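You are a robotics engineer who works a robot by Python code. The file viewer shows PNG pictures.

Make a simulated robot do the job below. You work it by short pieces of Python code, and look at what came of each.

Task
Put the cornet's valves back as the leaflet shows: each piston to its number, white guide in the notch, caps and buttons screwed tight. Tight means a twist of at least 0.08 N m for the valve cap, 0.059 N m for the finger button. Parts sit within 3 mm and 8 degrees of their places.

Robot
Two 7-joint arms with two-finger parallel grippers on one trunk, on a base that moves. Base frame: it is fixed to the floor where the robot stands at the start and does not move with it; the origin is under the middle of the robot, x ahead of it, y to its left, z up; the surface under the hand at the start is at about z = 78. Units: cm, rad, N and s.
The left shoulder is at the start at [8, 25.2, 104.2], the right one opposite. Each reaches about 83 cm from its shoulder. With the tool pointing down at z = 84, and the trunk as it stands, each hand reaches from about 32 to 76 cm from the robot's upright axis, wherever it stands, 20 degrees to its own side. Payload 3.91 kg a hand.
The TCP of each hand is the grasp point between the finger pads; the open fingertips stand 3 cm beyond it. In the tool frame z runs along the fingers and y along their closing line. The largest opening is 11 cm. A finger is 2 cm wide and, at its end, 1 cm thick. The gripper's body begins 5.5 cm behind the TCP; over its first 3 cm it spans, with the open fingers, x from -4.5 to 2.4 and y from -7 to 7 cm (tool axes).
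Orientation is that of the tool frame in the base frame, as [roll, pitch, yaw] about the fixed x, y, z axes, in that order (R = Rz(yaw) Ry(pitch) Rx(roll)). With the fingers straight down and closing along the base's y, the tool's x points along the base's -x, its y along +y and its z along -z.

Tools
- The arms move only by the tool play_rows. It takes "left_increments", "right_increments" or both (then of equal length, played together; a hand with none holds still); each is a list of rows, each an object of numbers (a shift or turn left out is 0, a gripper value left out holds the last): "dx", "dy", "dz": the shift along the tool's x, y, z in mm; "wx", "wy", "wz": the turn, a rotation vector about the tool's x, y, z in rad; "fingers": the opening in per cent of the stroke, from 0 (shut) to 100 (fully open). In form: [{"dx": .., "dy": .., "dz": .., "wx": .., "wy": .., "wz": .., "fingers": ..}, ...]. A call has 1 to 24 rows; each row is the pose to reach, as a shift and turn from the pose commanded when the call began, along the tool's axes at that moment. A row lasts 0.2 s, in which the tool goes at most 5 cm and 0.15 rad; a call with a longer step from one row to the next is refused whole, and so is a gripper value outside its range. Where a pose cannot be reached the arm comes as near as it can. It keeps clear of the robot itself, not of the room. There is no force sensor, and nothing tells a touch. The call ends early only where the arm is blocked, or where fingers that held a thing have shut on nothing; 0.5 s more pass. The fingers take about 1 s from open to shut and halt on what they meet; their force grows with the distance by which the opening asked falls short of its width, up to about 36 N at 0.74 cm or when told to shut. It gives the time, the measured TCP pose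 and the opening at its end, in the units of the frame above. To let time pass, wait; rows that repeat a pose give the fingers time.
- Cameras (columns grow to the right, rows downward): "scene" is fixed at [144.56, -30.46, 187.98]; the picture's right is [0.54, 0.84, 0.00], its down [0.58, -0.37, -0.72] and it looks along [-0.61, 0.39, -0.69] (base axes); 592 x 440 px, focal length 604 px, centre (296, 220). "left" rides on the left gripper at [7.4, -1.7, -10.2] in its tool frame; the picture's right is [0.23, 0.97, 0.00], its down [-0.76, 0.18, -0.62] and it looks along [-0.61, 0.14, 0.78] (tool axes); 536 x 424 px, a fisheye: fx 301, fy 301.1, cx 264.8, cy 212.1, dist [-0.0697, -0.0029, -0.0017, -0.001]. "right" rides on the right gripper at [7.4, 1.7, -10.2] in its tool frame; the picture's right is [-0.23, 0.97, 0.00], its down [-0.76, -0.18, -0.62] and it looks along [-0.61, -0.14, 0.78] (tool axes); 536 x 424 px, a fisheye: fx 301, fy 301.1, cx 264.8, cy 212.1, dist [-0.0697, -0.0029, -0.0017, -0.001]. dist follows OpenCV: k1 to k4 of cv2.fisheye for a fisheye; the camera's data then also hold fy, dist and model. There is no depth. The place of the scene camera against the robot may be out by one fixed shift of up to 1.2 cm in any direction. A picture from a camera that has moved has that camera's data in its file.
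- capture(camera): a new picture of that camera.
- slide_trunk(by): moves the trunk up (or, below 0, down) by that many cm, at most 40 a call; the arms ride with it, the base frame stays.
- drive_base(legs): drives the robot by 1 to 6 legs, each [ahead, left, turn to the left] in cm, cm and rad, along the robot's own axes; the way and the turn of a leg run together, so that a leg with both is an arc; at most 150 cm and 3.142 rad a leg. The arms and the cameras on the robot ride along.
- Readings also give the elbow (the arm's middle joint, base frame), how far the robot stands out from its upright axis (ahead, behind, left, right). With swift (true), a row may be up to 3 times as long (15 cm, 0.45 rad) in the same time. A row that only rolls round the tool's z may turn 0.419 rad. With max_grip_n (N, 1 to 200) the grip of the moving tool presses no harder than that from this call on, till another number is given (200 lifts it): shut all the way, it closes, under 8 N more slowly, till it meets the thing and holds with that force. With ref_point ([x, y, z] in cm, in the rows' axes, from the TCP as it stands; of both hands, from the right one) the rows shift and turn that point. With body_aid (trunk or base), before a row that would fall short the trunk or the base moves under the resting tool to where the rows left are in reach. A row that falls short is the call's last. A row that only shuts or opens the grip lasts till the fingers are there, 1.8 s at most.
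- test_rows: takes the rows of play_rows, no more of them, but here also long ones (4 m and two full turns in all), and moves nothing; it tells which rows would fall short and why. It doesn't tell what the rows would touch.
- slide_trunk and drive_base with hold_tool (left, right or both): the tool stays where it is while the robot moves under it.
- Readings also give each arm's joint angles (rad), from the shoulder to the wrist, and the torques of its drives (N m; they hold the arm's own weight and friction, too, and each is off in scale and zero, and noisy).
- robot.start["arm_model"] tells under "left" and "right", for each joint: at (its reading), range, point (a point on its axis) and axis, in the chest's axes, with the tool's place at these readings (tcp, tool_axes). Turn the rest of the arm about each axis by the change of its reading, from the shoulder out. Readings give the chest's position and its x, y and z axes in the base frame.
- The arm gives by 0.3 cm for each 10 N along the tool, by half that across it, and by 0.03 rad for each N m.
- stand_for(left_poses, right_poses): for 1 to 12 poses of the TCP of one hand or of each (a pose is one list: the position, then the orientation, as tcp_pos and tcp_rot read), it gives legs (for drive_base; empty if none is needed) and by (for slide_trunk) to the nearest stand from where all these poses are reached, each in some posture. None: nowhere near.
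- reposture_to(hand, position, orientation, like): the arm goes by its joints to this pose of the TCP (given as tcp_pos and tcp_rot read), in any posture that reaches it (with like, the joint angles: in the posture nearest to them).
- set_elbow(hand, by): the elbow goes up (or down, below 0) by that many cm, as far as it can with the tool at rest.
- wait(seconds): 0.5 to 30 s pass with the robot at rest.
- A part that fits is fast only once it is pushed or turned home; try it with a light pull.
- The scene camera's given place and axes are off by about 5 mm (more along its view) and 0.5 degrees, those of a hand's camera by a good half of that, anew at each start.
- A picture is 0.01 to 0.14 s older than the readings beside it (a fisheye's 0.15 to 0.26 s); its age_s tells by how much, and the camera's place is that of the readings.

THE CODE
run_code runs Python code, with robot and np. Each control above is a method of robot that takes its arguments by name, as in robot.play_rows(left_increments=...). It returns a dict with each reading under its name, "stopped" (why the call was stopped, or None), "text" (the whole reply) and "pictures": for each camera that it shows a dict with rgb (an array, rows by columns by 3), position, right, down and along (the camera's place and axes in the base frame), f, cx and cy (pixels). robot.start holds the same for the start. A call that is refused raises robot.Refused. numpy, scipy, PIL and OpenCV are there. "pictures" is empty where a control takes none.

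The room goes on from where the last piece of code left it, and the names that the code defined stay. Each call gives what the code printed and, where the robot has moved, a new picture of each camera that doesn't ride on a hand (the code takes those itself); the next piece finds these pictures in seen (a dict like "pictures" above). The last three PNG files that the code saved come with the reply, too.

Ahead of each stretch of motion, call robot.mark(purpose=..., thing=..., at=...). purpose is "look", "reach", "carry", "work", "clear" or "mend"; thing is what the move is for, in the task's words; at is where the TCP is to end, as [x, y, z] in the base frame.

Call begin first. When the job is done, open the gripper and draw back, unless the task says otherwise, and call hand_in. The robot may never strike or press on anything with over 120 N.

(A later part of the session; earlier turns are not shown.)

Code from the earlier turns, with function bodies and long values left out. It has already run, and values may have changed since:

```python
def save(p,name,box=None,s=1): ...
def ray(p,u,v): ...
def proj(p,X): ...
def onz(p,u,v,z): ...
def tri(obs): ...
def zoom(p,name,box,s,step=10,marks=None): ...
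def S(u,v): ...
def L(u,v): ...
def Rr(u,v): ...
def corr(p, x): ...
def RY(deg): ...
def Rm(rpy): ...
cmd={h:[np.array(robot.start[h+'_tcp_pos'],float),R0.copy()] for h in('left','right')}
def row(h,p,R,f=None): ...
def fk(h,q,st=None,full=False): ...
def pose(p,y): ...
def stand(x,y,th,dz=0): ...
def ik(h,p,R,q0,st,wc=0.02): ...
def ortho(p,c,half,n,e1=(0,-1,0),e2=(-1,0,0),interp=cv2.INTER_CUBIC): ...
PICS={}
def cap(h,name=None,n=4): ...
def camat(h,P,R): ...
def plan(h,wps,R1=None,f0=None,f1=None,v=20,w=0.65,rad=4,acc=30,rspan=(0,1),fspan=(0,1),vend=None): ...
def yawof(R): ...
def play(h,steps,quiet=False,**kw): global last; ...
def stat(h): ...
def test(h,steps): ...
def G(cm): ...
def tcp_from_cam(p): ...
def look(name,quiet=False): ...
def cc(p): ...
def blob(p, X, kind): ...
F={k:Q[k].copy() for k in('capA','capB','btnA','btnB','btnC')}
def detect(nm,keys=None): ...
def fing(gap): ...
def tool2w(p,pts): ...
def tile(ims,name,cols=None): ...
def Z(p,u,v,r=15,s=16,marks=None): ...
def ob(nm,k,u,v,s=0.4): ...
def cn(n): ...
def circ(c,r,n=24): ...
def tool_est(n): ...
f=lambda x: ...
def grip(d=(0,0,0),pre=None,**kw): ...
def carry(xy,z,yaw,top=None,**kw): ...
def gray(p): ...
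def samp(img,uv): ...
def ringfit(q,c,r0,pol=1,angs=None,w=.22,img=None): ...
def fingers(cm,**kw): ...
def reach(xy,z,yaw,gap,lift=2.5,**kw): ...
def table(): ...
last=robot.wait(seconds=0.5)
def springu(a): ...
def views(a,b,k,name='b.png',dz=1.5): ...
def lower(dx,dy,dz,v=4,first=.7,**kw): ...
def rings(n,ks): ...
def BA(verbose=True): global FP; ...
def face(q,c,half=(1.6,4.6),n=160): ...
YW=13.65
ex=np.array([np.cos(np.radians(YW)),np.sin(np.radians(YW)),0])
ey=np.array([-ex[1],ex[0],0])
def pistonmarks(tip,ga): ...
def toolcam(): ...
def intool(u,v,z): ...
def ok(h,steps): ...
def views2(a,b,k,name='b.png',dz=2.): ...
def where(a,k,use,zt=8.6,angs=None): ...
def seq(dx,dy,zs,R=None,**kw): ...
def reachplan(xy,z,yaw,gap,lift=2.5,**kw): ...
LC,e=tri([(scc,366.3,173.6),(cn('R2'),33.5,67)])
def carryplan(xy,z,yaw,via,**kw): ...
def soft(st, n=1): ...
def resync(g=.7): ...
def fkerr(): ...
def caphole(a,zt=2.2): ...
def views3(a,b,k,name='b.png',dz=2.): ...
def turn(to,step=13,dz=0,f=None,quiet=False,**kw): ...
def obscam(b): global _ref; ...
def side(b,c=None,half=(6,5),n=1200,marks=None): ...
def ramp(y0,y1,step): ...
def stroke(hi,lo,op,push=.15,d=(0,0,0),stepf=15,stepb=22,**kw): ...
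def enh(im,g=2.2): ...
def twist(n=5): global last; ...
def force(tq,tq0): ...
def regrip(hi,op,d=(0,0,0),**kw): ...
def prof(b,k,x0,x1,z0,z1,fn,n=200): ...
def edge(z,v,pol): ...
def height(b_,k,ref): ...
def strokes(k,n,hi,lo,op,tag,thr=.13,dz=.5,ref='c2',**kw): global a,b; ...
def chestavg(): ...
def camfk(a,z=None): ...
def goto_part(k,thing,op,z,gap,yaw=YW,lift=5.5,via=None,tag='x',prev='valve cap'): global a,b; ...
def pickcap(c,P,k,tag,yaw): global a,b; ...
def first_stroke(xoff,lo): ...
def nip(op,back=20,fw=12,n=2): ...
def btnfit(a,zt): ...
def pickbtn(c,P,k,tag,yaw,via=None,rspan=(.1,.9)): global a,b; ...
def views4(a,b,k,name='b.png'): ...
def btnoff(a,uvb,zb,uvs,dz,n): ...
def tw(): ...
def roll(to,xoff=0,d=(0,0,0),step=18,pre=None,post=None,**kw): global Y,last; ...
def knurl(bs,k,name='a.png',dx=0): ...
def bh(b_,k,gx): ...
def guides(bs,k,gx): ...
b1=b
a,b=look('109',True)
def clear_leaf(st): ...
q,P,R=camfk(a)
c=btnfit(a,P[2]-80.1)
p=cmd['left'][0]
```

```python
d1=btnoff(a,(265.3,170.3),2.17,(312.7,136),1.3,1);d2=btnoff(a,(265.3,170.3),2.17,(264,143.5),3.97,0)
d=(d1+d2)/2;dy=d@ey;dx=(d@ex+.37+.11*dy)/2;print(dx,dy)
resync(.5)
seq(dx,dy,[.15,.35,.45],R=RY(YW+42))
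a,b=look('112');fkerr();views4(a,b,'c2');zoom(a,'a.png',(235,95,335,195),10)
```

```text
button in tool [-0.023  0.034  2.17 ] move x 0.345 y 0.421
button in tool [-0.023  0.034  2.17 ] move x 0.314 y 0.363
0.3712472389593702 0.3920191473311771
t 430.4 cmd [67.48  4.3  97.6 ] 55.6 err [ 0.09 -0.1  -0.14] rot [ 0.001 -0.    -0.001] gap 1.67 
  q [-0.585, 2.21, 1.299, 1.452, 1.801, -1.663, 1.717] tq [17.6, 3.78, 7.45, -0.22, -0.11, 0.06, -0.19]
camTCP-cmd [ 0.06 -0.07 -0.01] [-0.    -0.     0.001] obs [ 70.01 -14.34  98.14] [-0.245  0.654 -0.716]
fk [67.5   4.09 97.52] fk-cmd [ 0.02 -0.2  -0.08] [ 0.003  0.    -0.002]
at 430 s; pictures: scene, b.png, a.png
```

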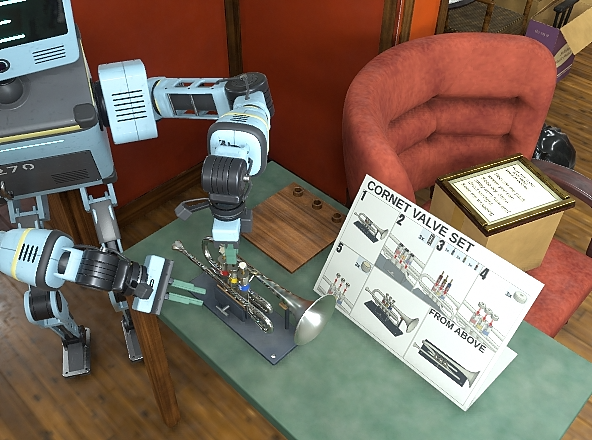

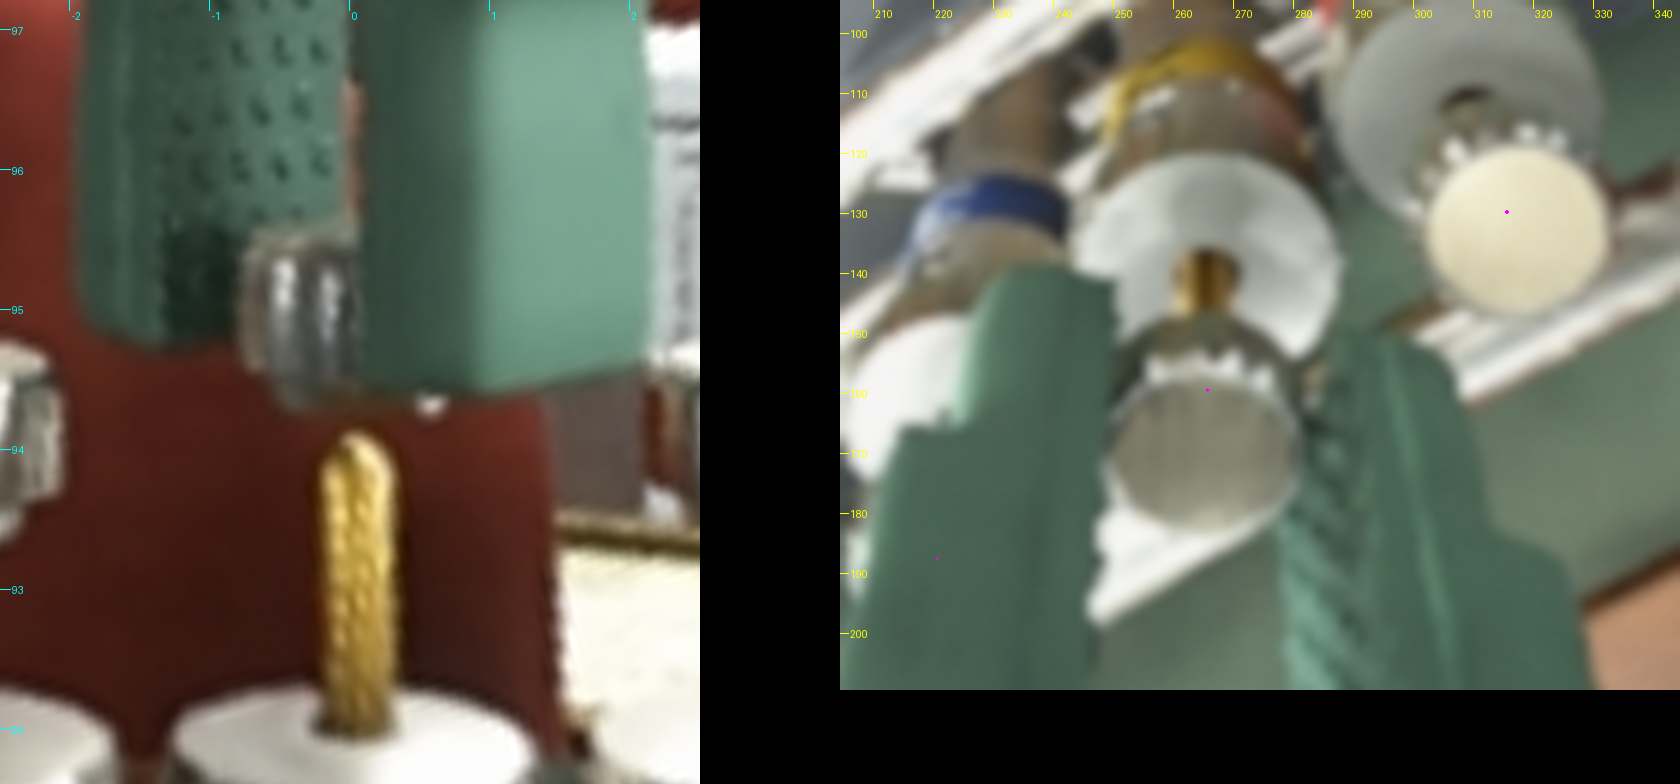

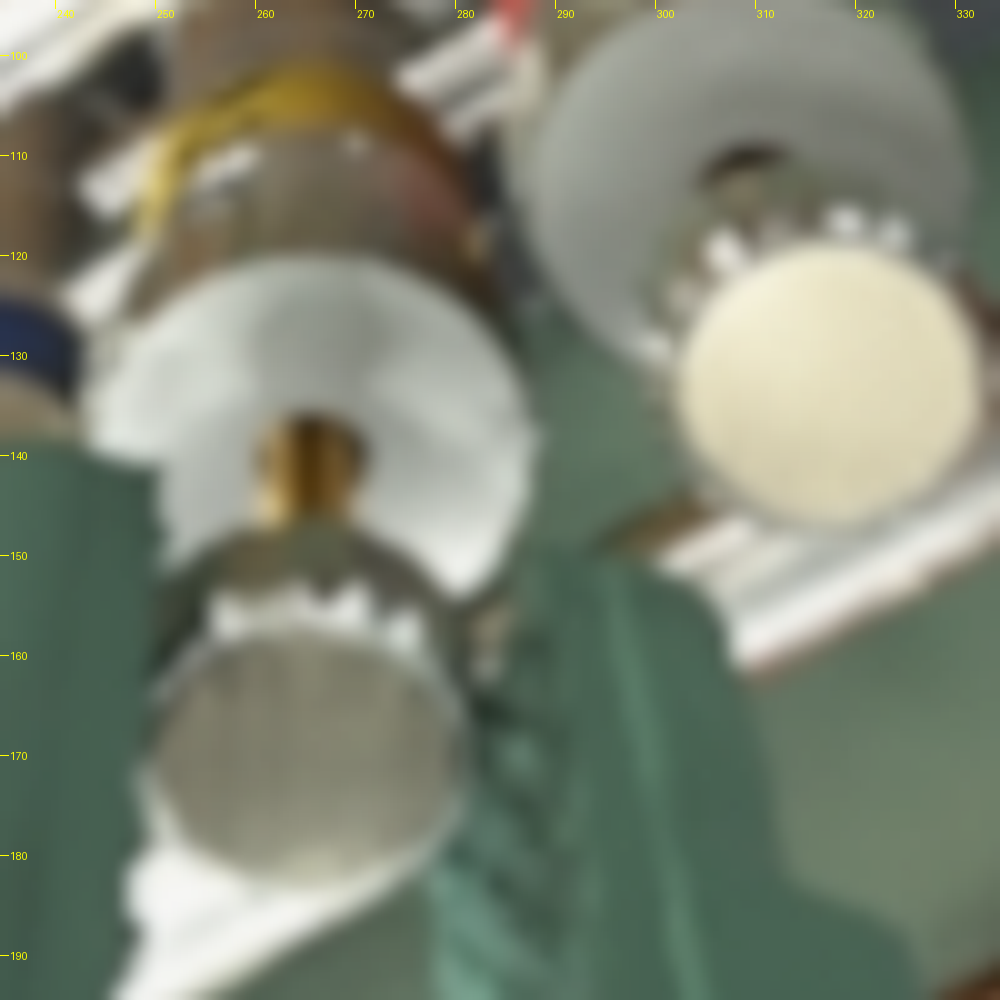

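```python
robot.mark(purpose='carry',thing='finger button',at=[67.48,4.30,96.67])
TQ1=np.array(last['left_joint torques'])
seq(0,0,[.15,.35,.55,.7,.85,.93],R=RY(YW+42))
print((force(last['left_joint torques'],TQ1)*100).round(1))
a,b=look('113');print(bh(b,'c2',.12));views4(a,b,'c2')
```

```text
t 431.6 cmd [67.48  4.3  96.67] 55.6 err [-0.05 -0.14  0.26] rot [ 0.001 -0.002 -0.001] gap 1.67 
  q [-0.592, 2.204, 1.292, 1.463, 1.796, -1.646, 1.721] tq [13.71, 3.72, 6.03, 0.46, -0.09, 0.34, -0.1]
[ 0.9 -1.1 -6.7]
camTCP-cmd [ 0.06 -0.03  0.36] [ 0.    -0.004  0.   ] obs [ 69.98 -14.55  98.03] [-0.247  0.653 -0.716]
btn-guide 4.274 guide-label 0.615
at 432 s; pictures: scene, b.png
```

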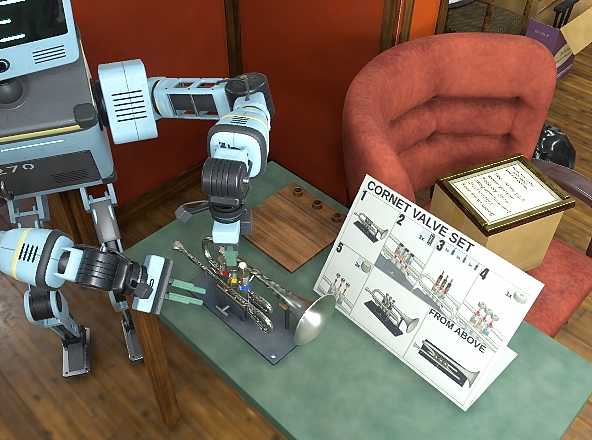

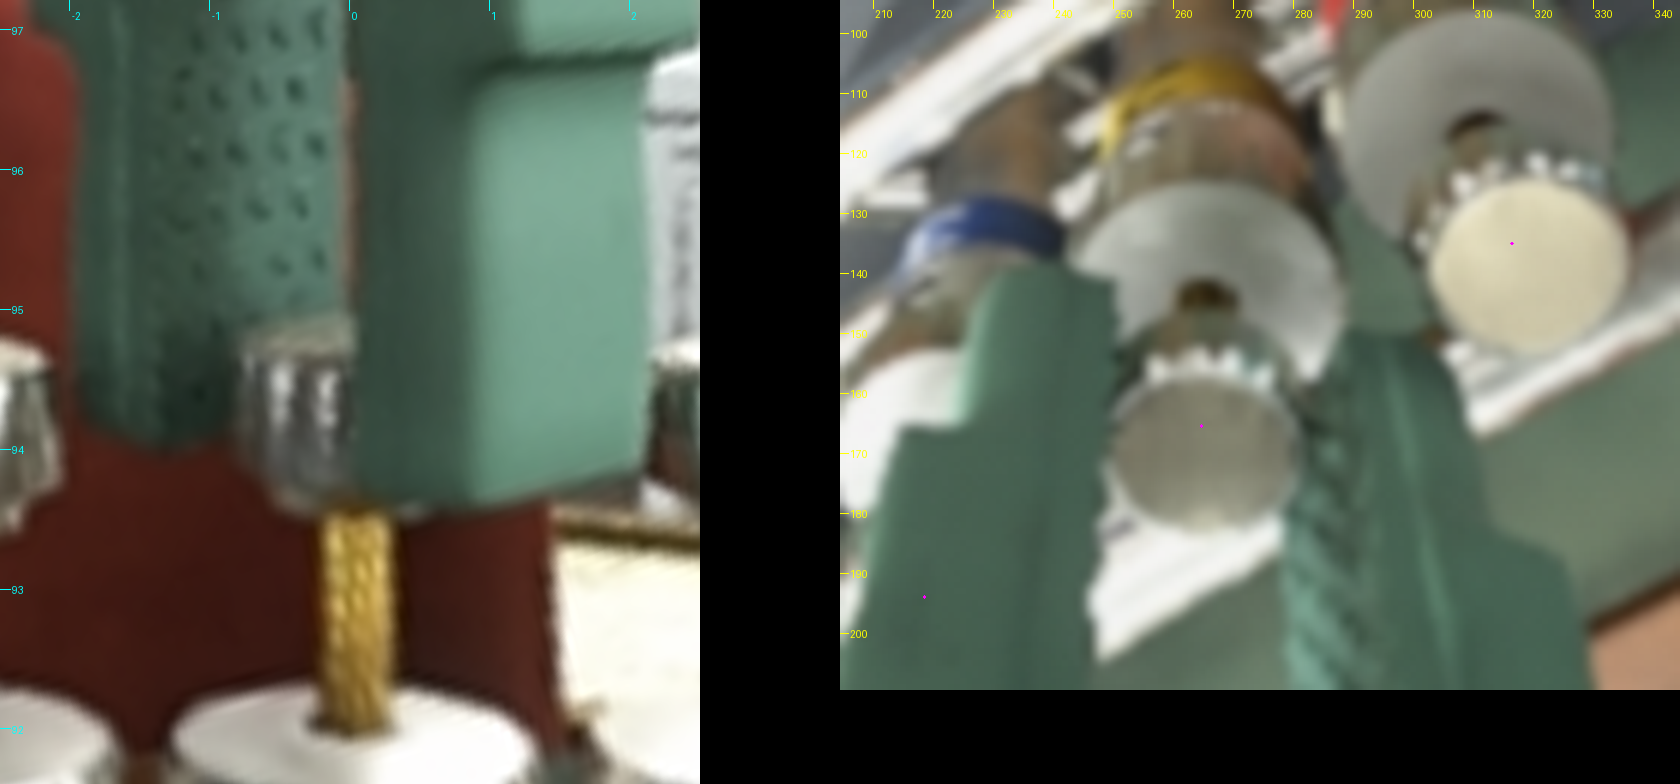

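```python
a,b=look('113b',True);print(bh(b,'c2',.12))
robot.mark(purpose='work',thing='finger button',at=[67.48,4.30,96.75])
Y=YW+42
roll(YW-45,d=(0,0,.08))
a,b=look('114');print(bh(b,'c2',.12));views4(a,b,'c2')
```

```text
btn-guide 4.278 guide-label 0.615
t 433.5 yaw -45 twist 0.04 gap 1.67 err [-0.09 -0.09  0.15] q7 0.209 F [-0.4 -0.2 -5.7]
camTCP-cmd [-0.06 -0.19  0.31] [-0.    -0.003 -0.003] obs [ 70.   -14.56  98.02] [-0.247  0.653 -0.716]
btn-guide 4.253 guide-label 0.606
at 433 s; pictures: scene, b.png
```

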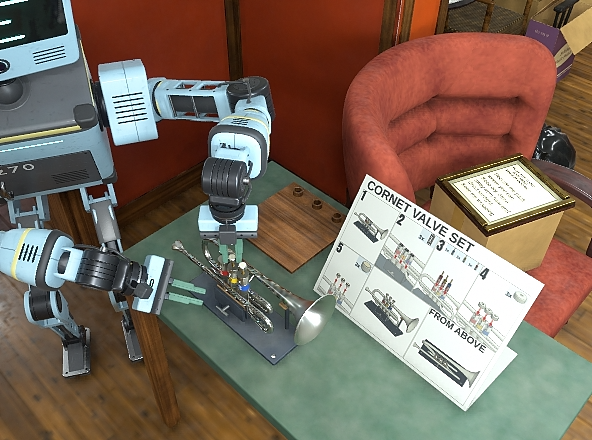

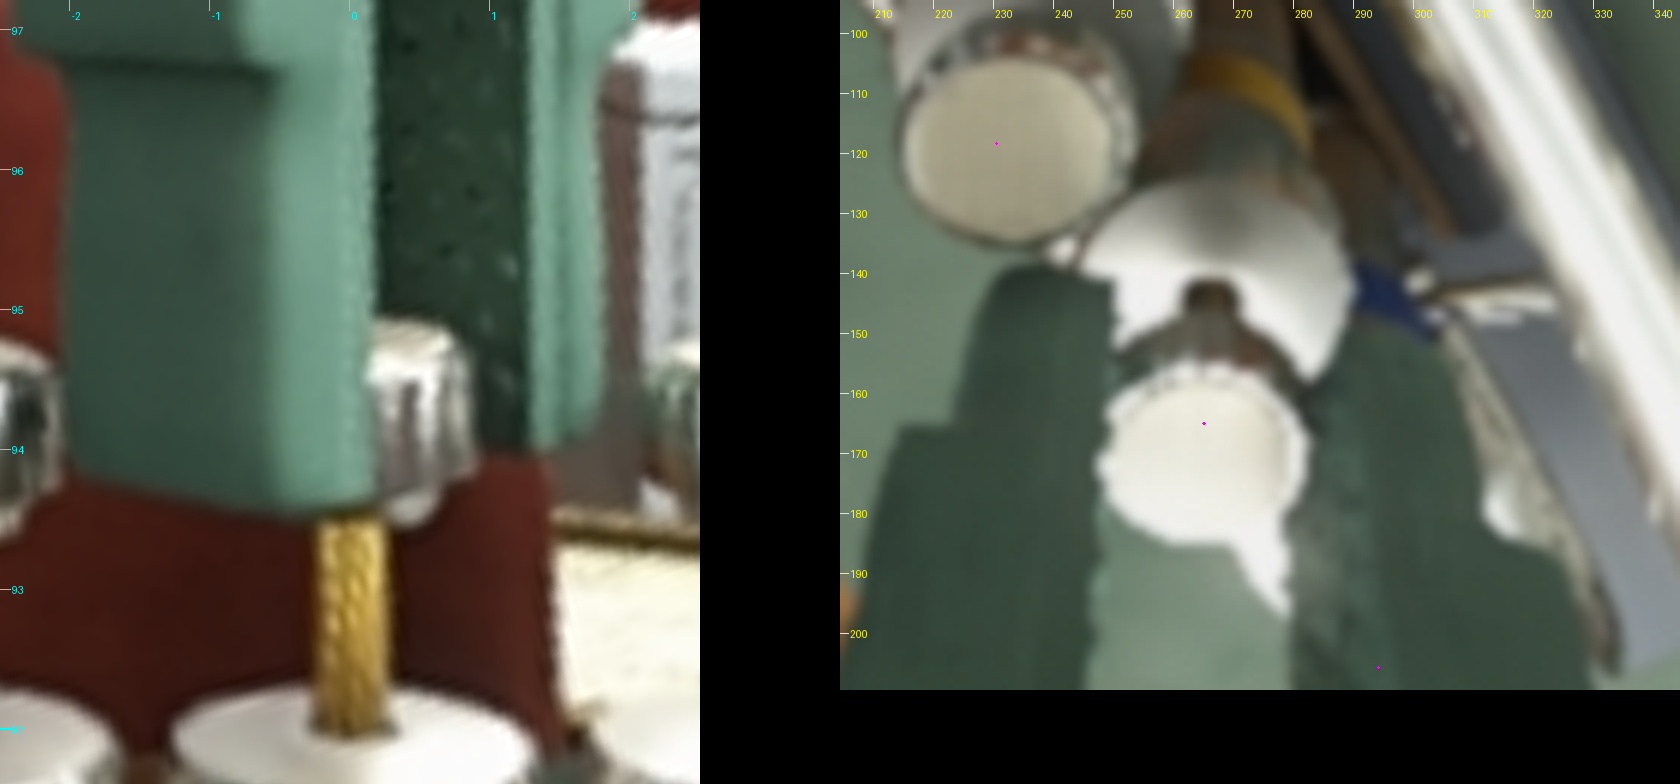

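```python
strokes('c2',1,YW+45,YW-45,2.2,'115',dz=3,ref=None,d=(0,0,0),push=.13,max_grip_n=16)
print(bh(b,'c2',.12))
views4(a,b,'c2')
```

```text
t 437.9 twist 0.07 gap 1.66 fk-cmd [-0.01  0.02  0.17] [ 0.002  0.001 -0.006] q [-0.661, 2.197, 1.388, 1.457, 1.754, -1.686, 0.202] tq [15.72, 3.69, 7.36, -0.59, -0.07, 0.38, -0.2]
btn-guide 4.184 guide-label 0.624
at 438 s; pictures: scene, a.png, b.png
```

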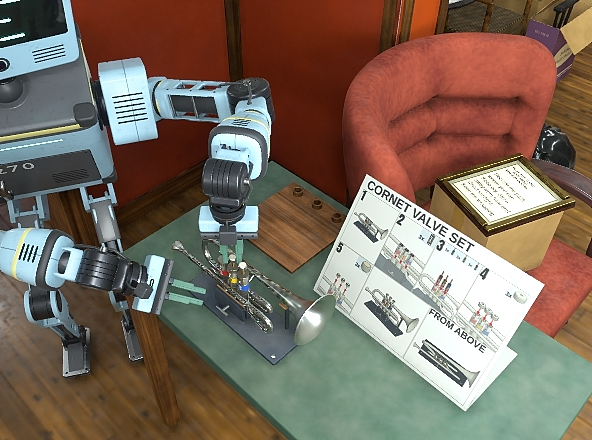

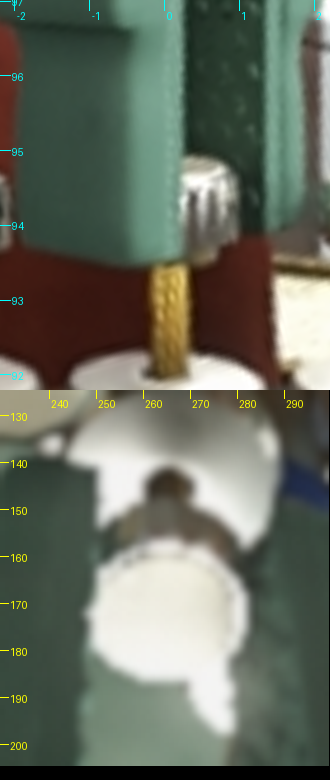

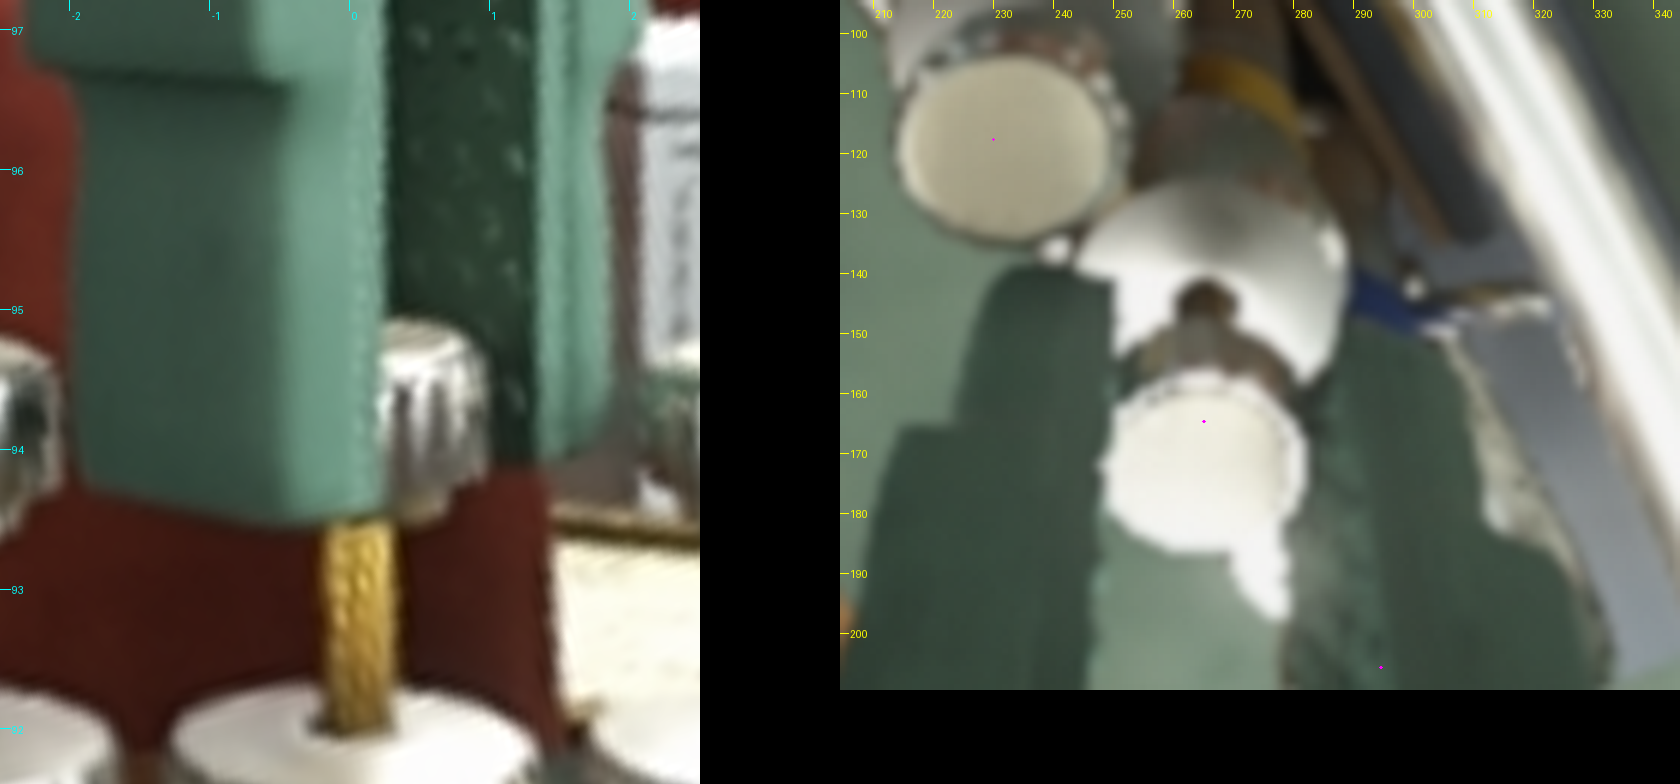

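```python
strokes('c2',4,YW+45,YW-45,2.2,'116',thr=.16,dz=3,ref=None,d=(0,0,-.01),push=.05,max_grip_n=16)
print(bh(b,'c2',.12))
views4(a,b,'c2')
```

```text
t 442.5 twist -0.06 gap 1.64 fk-cmd [-0.05  0.06  0.03] [ 0.002 -0.007  0.003] q [-0.641, 2.192, 1.365, 1.471, 1.759, -1.672, 0.216] tq [16.7, 4.19, 8.04, -0.02, 0.32, 0.17, -0.08]
t 446.9 twist -0.02 gap 1.64 fk-cmd [-0.05  0.04  0.04] [ 0.001  0.001 -0.002] q [-0.634, 2.196, 1.353, 1.464, 1.77, -1.672, 0.206] tq [16.79, 4.7, 7.96, -0.32, 0.5, 0.15, -0.12]
t 451.9 twist 0.01 gap 1.64 fk-cmd [-0.01  0.09  0.06] [ 0.006  0.001 -0.002] q [-0.656, 2.197, 1.382, 1.459, 1.754, -1.686, 0.206] tq [16.9, 4.34, 7.46, -0.61, -0.04, 0.48, -0.15]
t 456.3 twist 0.01 gap 1.64 fk-cmd [-0.08  0.09  0.02] [ 0.006 -0.002  0.001] q [-0.644, 2.194, 1.365, 1.468, 1.759, -1.676, 0.213] tq [16.16, 3.98, 6.99, 0.51, 0.3, 0.17, -0.14]
btn-guide 4.121 guide-label 0.608
at 456 s; pictures: scene, a.png, b.png
```

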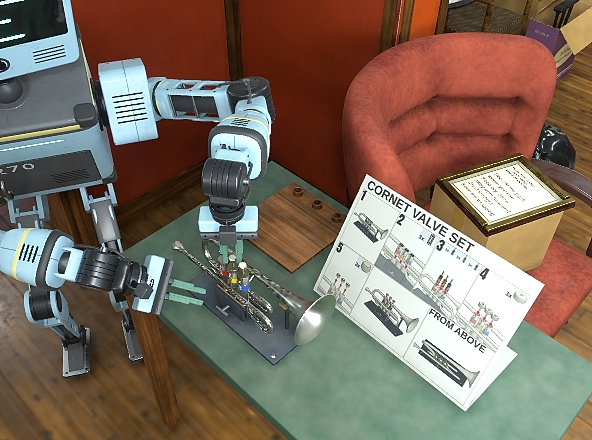

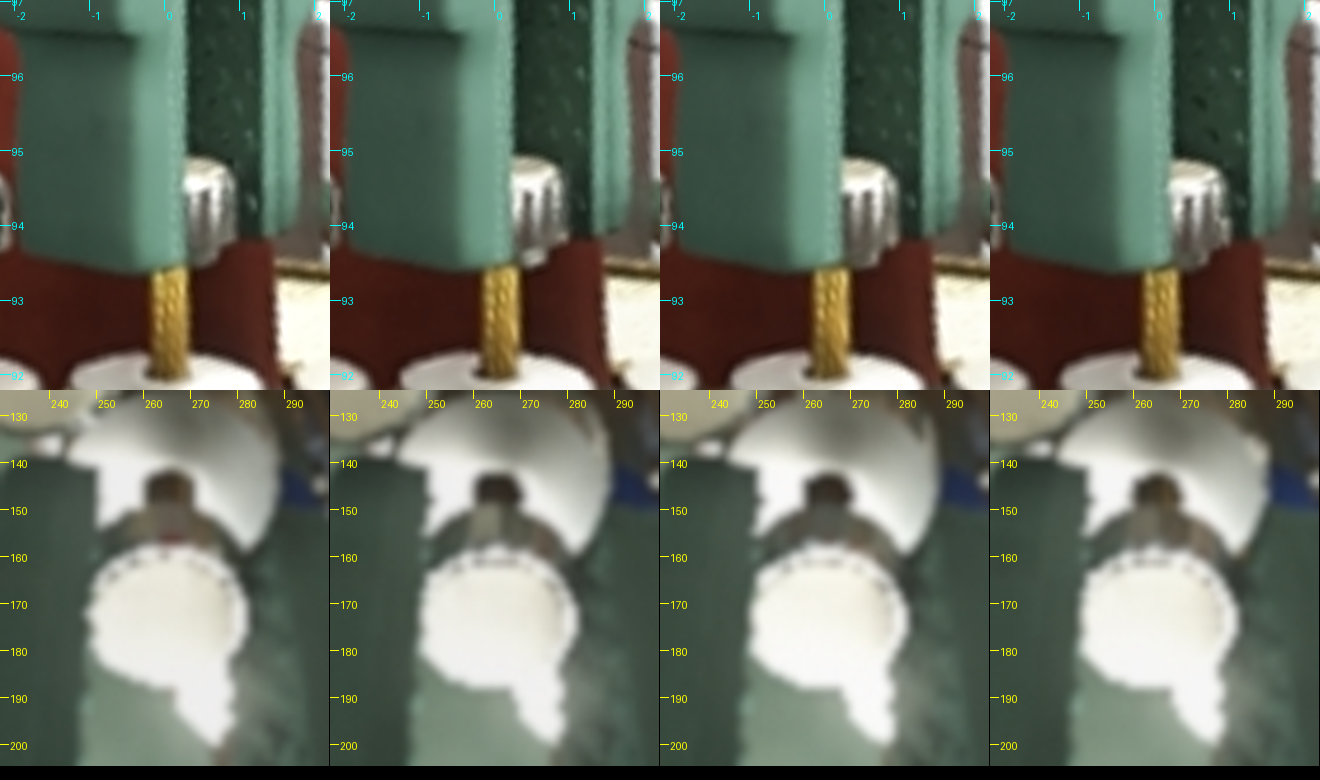

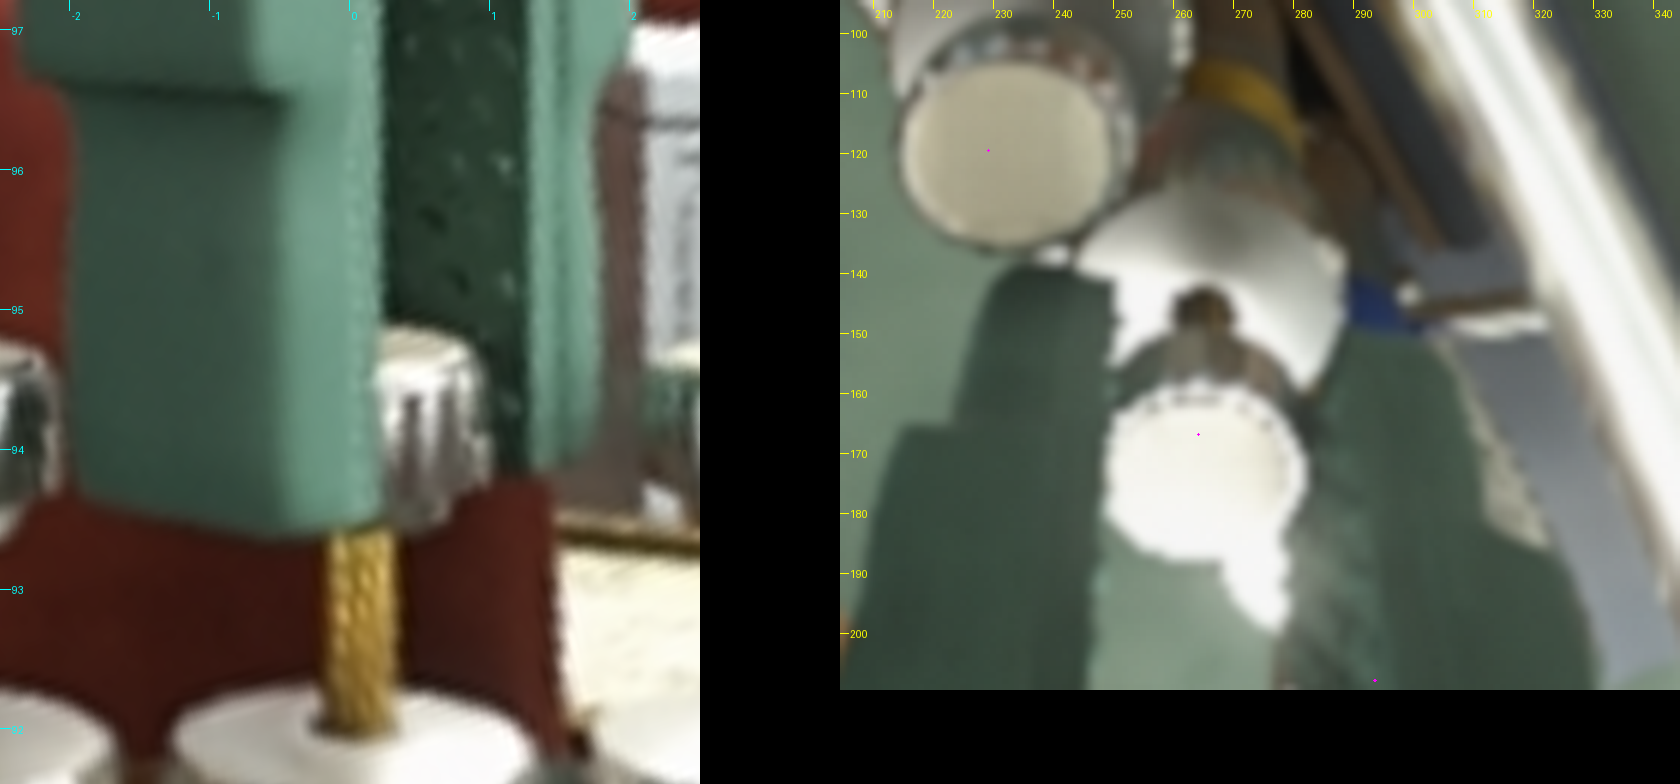

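```python
strokes('c2',5,YW+45,YW-45,2.2,'117',thr=.13,dz=3,ref=None,d=(0,0,-.02),push=.05,max_grip_n=16)
print(bh(b,'c2',.12))
views4(a,b,'c2')
```

```text
t 460.7 twist 0.01 gap 1.64 fk-cmd [-0.03 -0.11  0.07] [ 0.005 -0.     0.003] q [-0.648, 2.196, 1.368, 1.464, 1.759, -1.677, 0.213] tq [17.48, 3.05, 7.33, -0.54, -0.05, 0.23, -0.14]
t 465.3 twist 0.01 gap 1.64 fk-cmd [-0.02 -0.14  0.04] [ 0.004 -0.002 -0.005] q [-0.658, 2.196, 1.384, 1.464, 1.752, -1.682, 0.208] tq [17.31, 4.82, 7.73, -0.09, 0.2, 0.44, -0.15]
t 469.7 twist -0.02 gap 1.64 fk-cmd [ 0.04 -0.05 -0.  ] [ 0.004  0.003 -0.004] q [-0.621, 2.203, 1.337, 1.457, 1.778, -1.67, 0.201] tq [17.2, 4.89, 7.53, -0.04, 0.17, 0.39, -0.12]
t 474.1 twist 0.02 gap 1.64 fk-cmd [-0.06 -0.03 -0.03] [ 0.005 -0.003 -0.001] q [-0.653, 2.192, 1.381, 1.47, 1.752, -1.682, 0.213] tq [16.72, 4.04, 7.09, -0.18, 0.15, 0.05, -0.16]
t 478.7 twist -0.12 gap 1.64 fk-cmd [-0.03 -0.07  0.01] [ 0.007 -0.001 -0.004] q [-0.649, 2.196, 1.374, 1.466, 1.756, -1.681, 0.209] tq [17.25, 4.03, 7.78, 0.47, 0.23, 0.1, -0.02]
btn-guide 3.955 guide-label 0.599
at 479 s; pictures: scene, a.png, b.png
```

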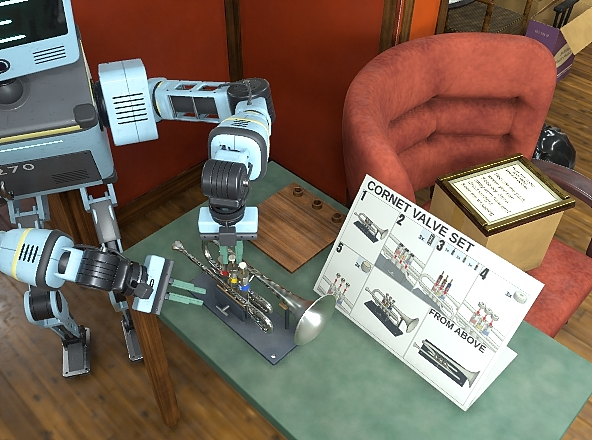

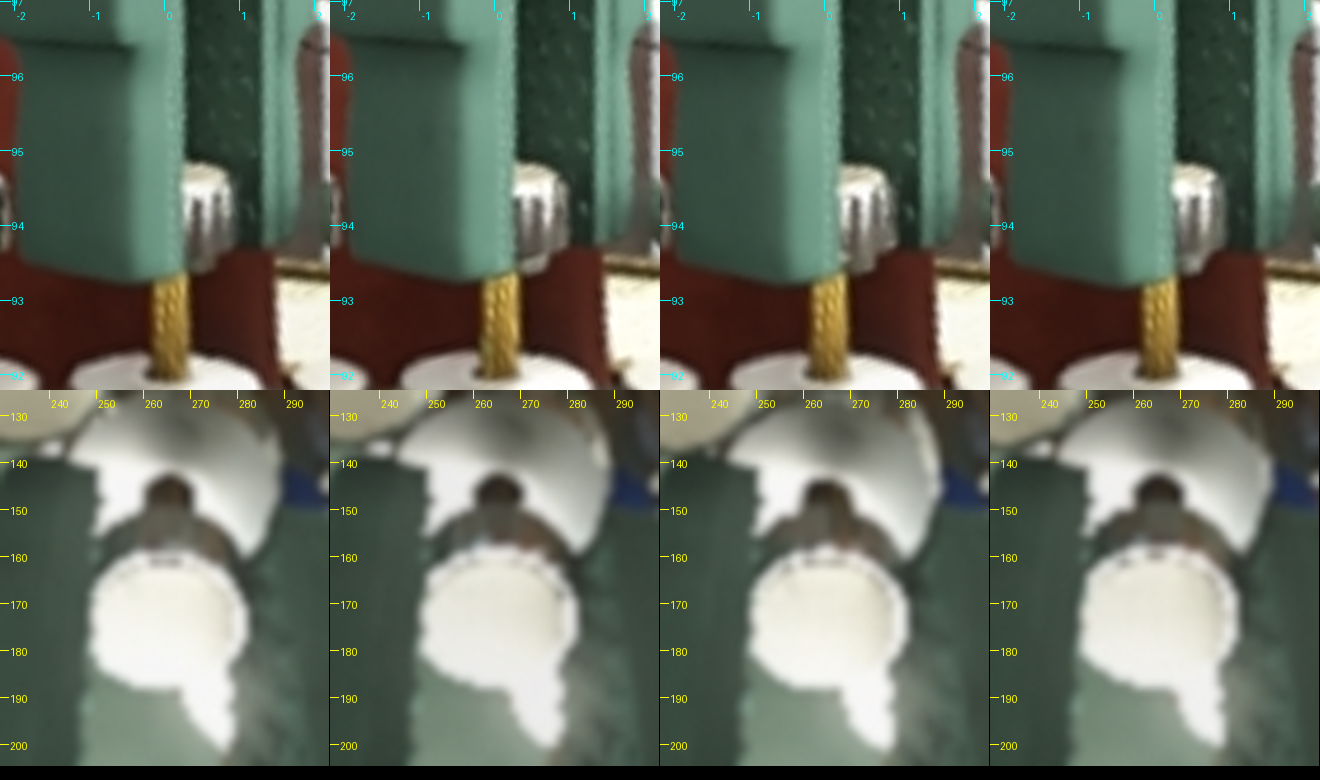

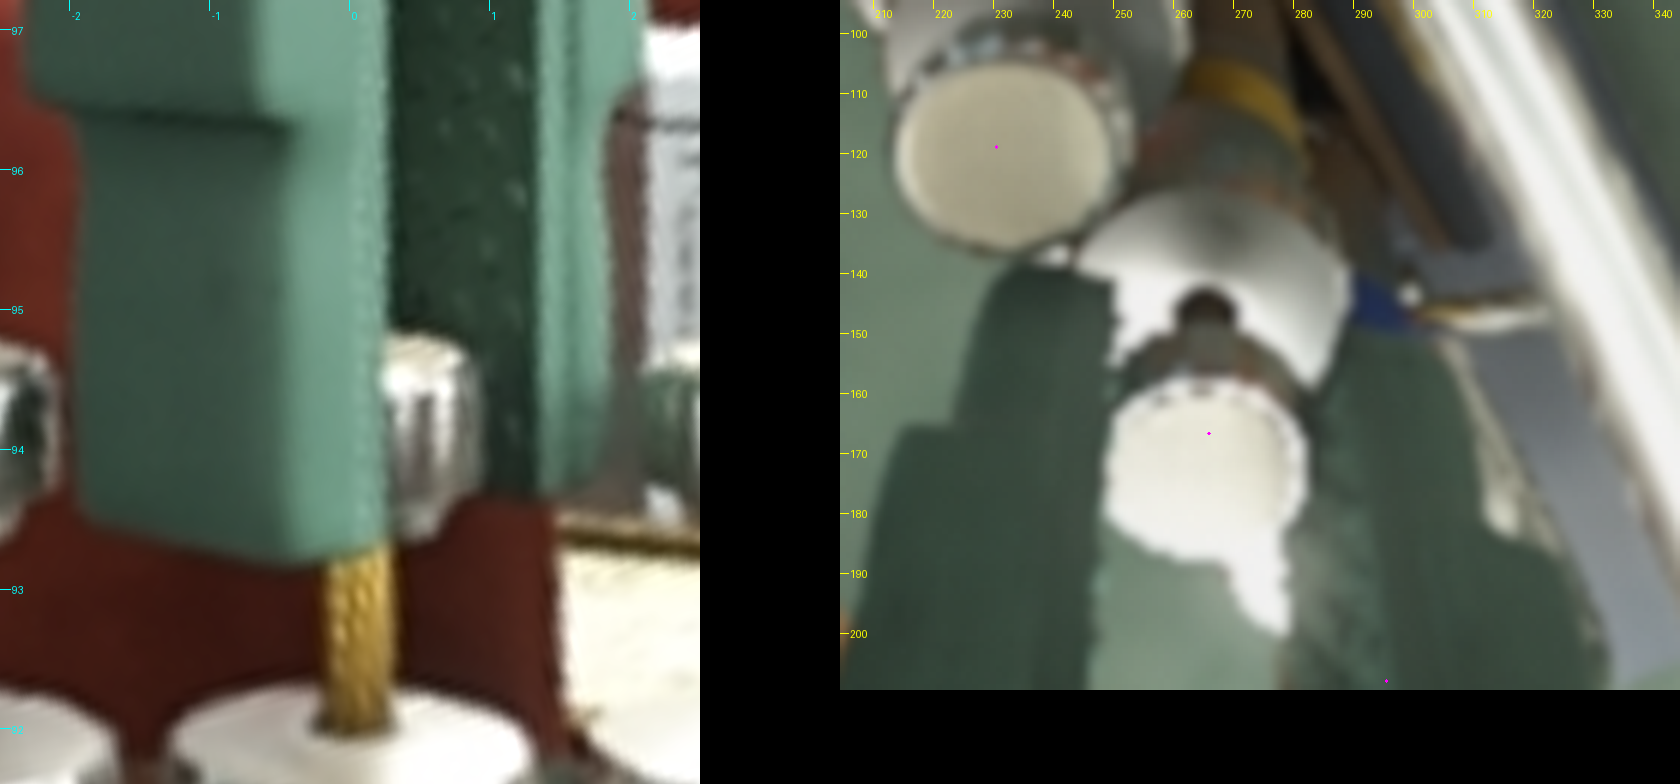

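```python
strokes('c2',1,YW+45,YW-45,2.2,'118',thr=.13,dz=3,ref=None,d=(0,0,0),push=.05,max_grip_n=24)
print(bh(b,'c2',.12))
a,b=look('118b',True)
guides([PICS['R2'],PICS['R82'],PICS['R117_4'],b],'c2',.12)
views4(a,b,'c2')
```

```text
t 483.3 twist -0.04 gap 1.65 fk-cmd [ 0.09 -0.02  0.07] [0.001 0.002 0.003] q [-0.632, 2.199, 1.347, 1.457, 1.773, -1.669, 0.206] tq [15.97, 3.39, 7.66, 0.38, 0.15, 0.06, -0.1]
btn-guide 3.953 guide-label 0.609
at 483 s; pictures: scene, a.png, b.png
```

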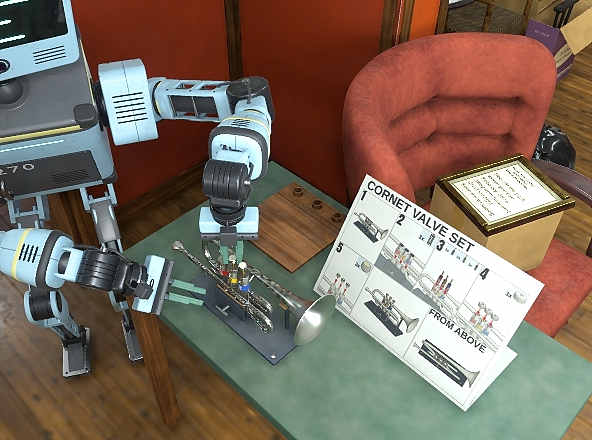

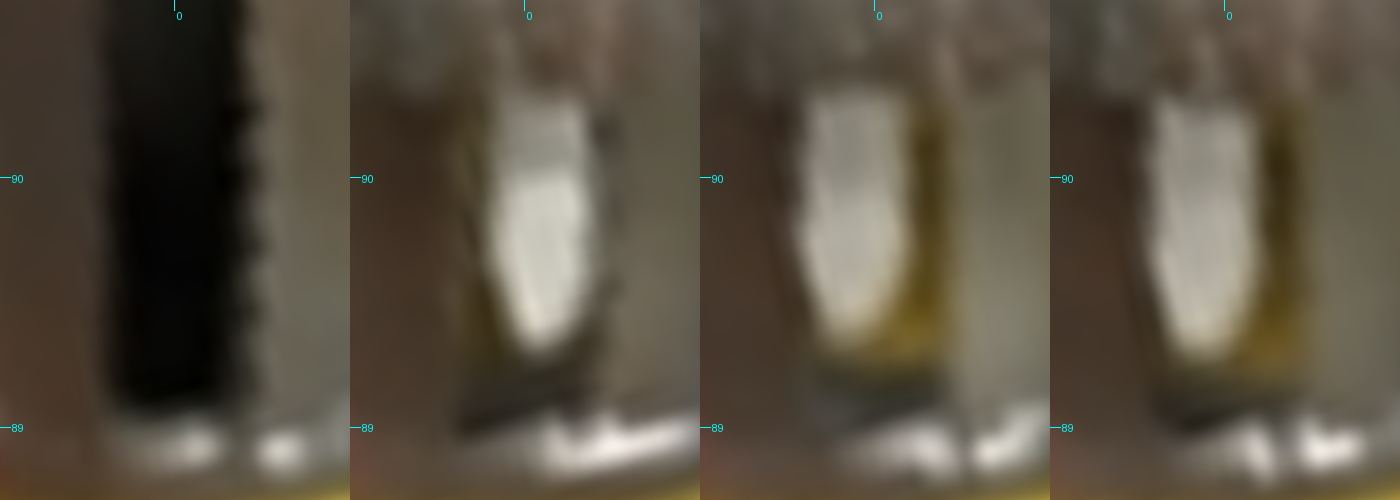

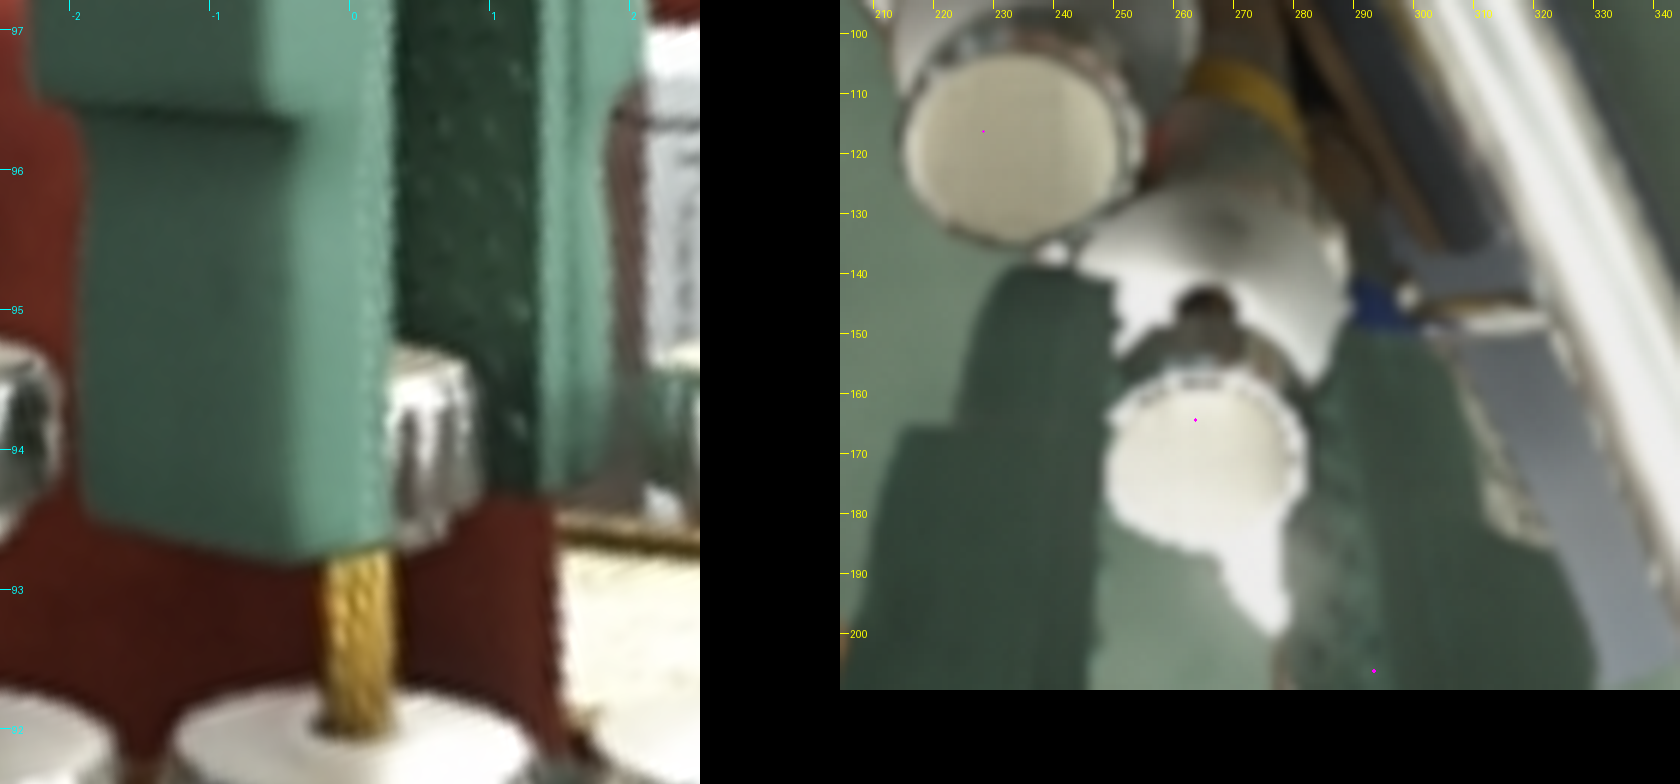

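```python
stroke(YW+10,YW-32,2.2,push=.05,stepf=10,max_grip_n=32)
Y=YW-32
twist(2)
a,b1=look('119',True);print(bh(b1,'c2',.12))
views4(a,b1,'c2')
```

```text
t 487.2 twist 0.11 gap 1.65 fk-cmd [-0.1   0.01 -0.1 ] [0.004 0.001 0.01 ] q [-0.641, 2.194, 1.354, 1.468, 1.765, -1.669, 0.447] tq [16.45, 4.47, 7.94, -0.27, 0.03, 0.29, -0.25]
twist [0.2 0.2] mean 0.195 [16.88  5.3   8.16  0.5   0.25  0.51 -0.33]
btn-guide 3.841 guide-label 0.670
at 488 s; pictures: scene, b.png
```

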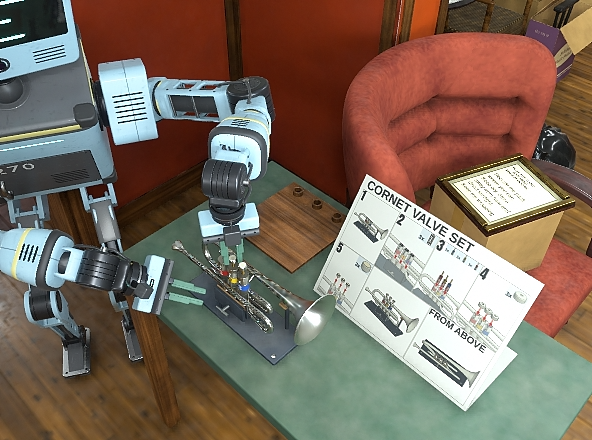

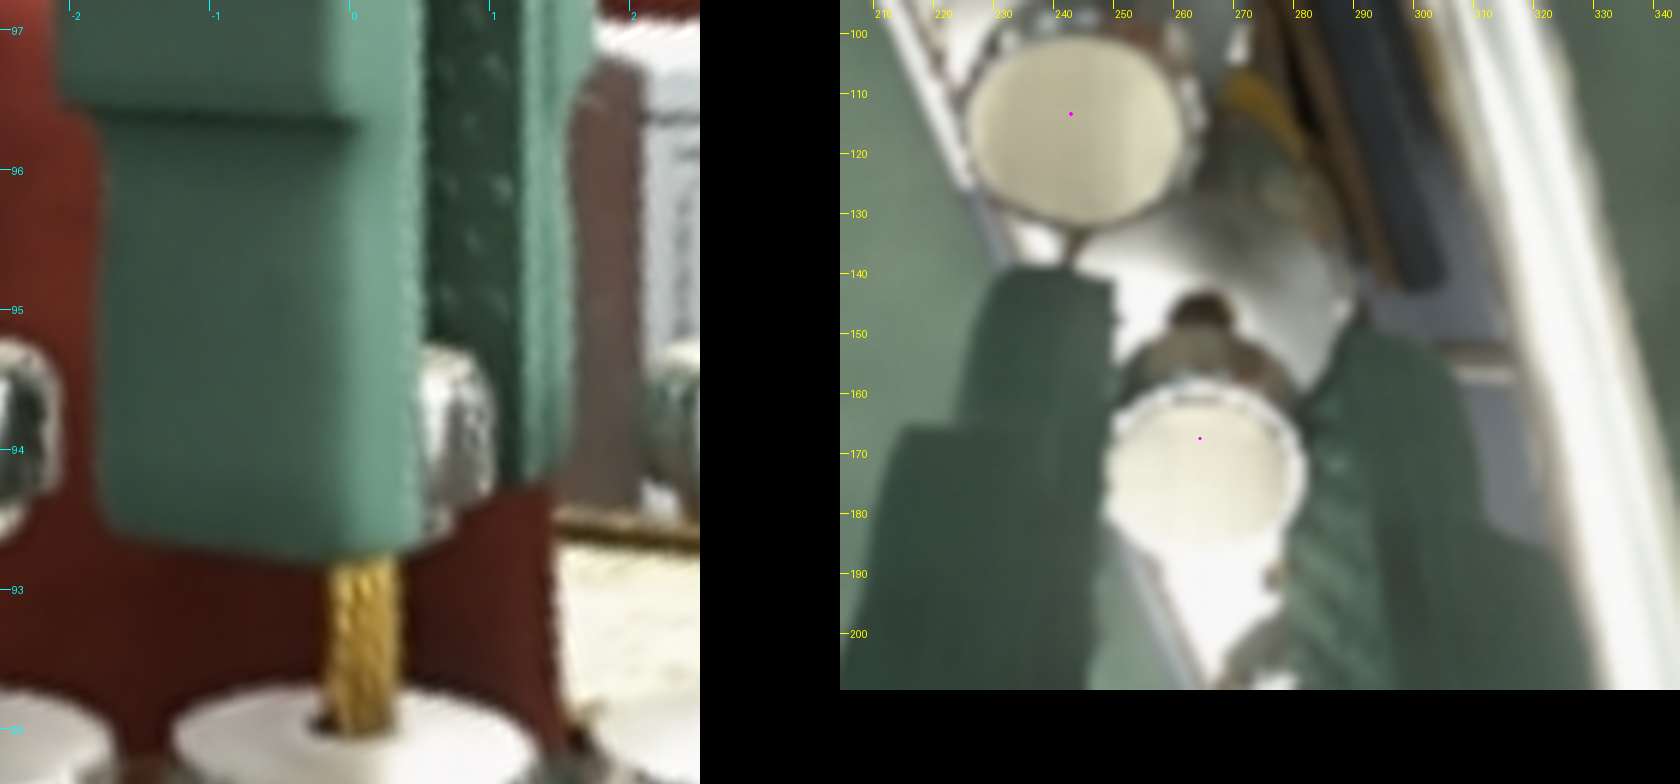

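```python
roll(YW-39,step=4)
twist(2)
a,b=look('120',True)
knurl([b1,b],'c2',name='b.png',dx=.4)
guides([PICS['R2'],PICS['R82'],b1,b],'c2',.12)
```

```text
t 489.1 yaw -39 twist 0.22 gap 1.66 err [-0.17 -0.03 -0.15] q7 0.323 F [-0.6 -2.4 -1.1]
twist [0.22 0.14] mean 0.180 [16.34  4.84  7.91  0.17  0.48  0.33 -0.32]
at 490 s; pictures: scene, b.png, a.png
```

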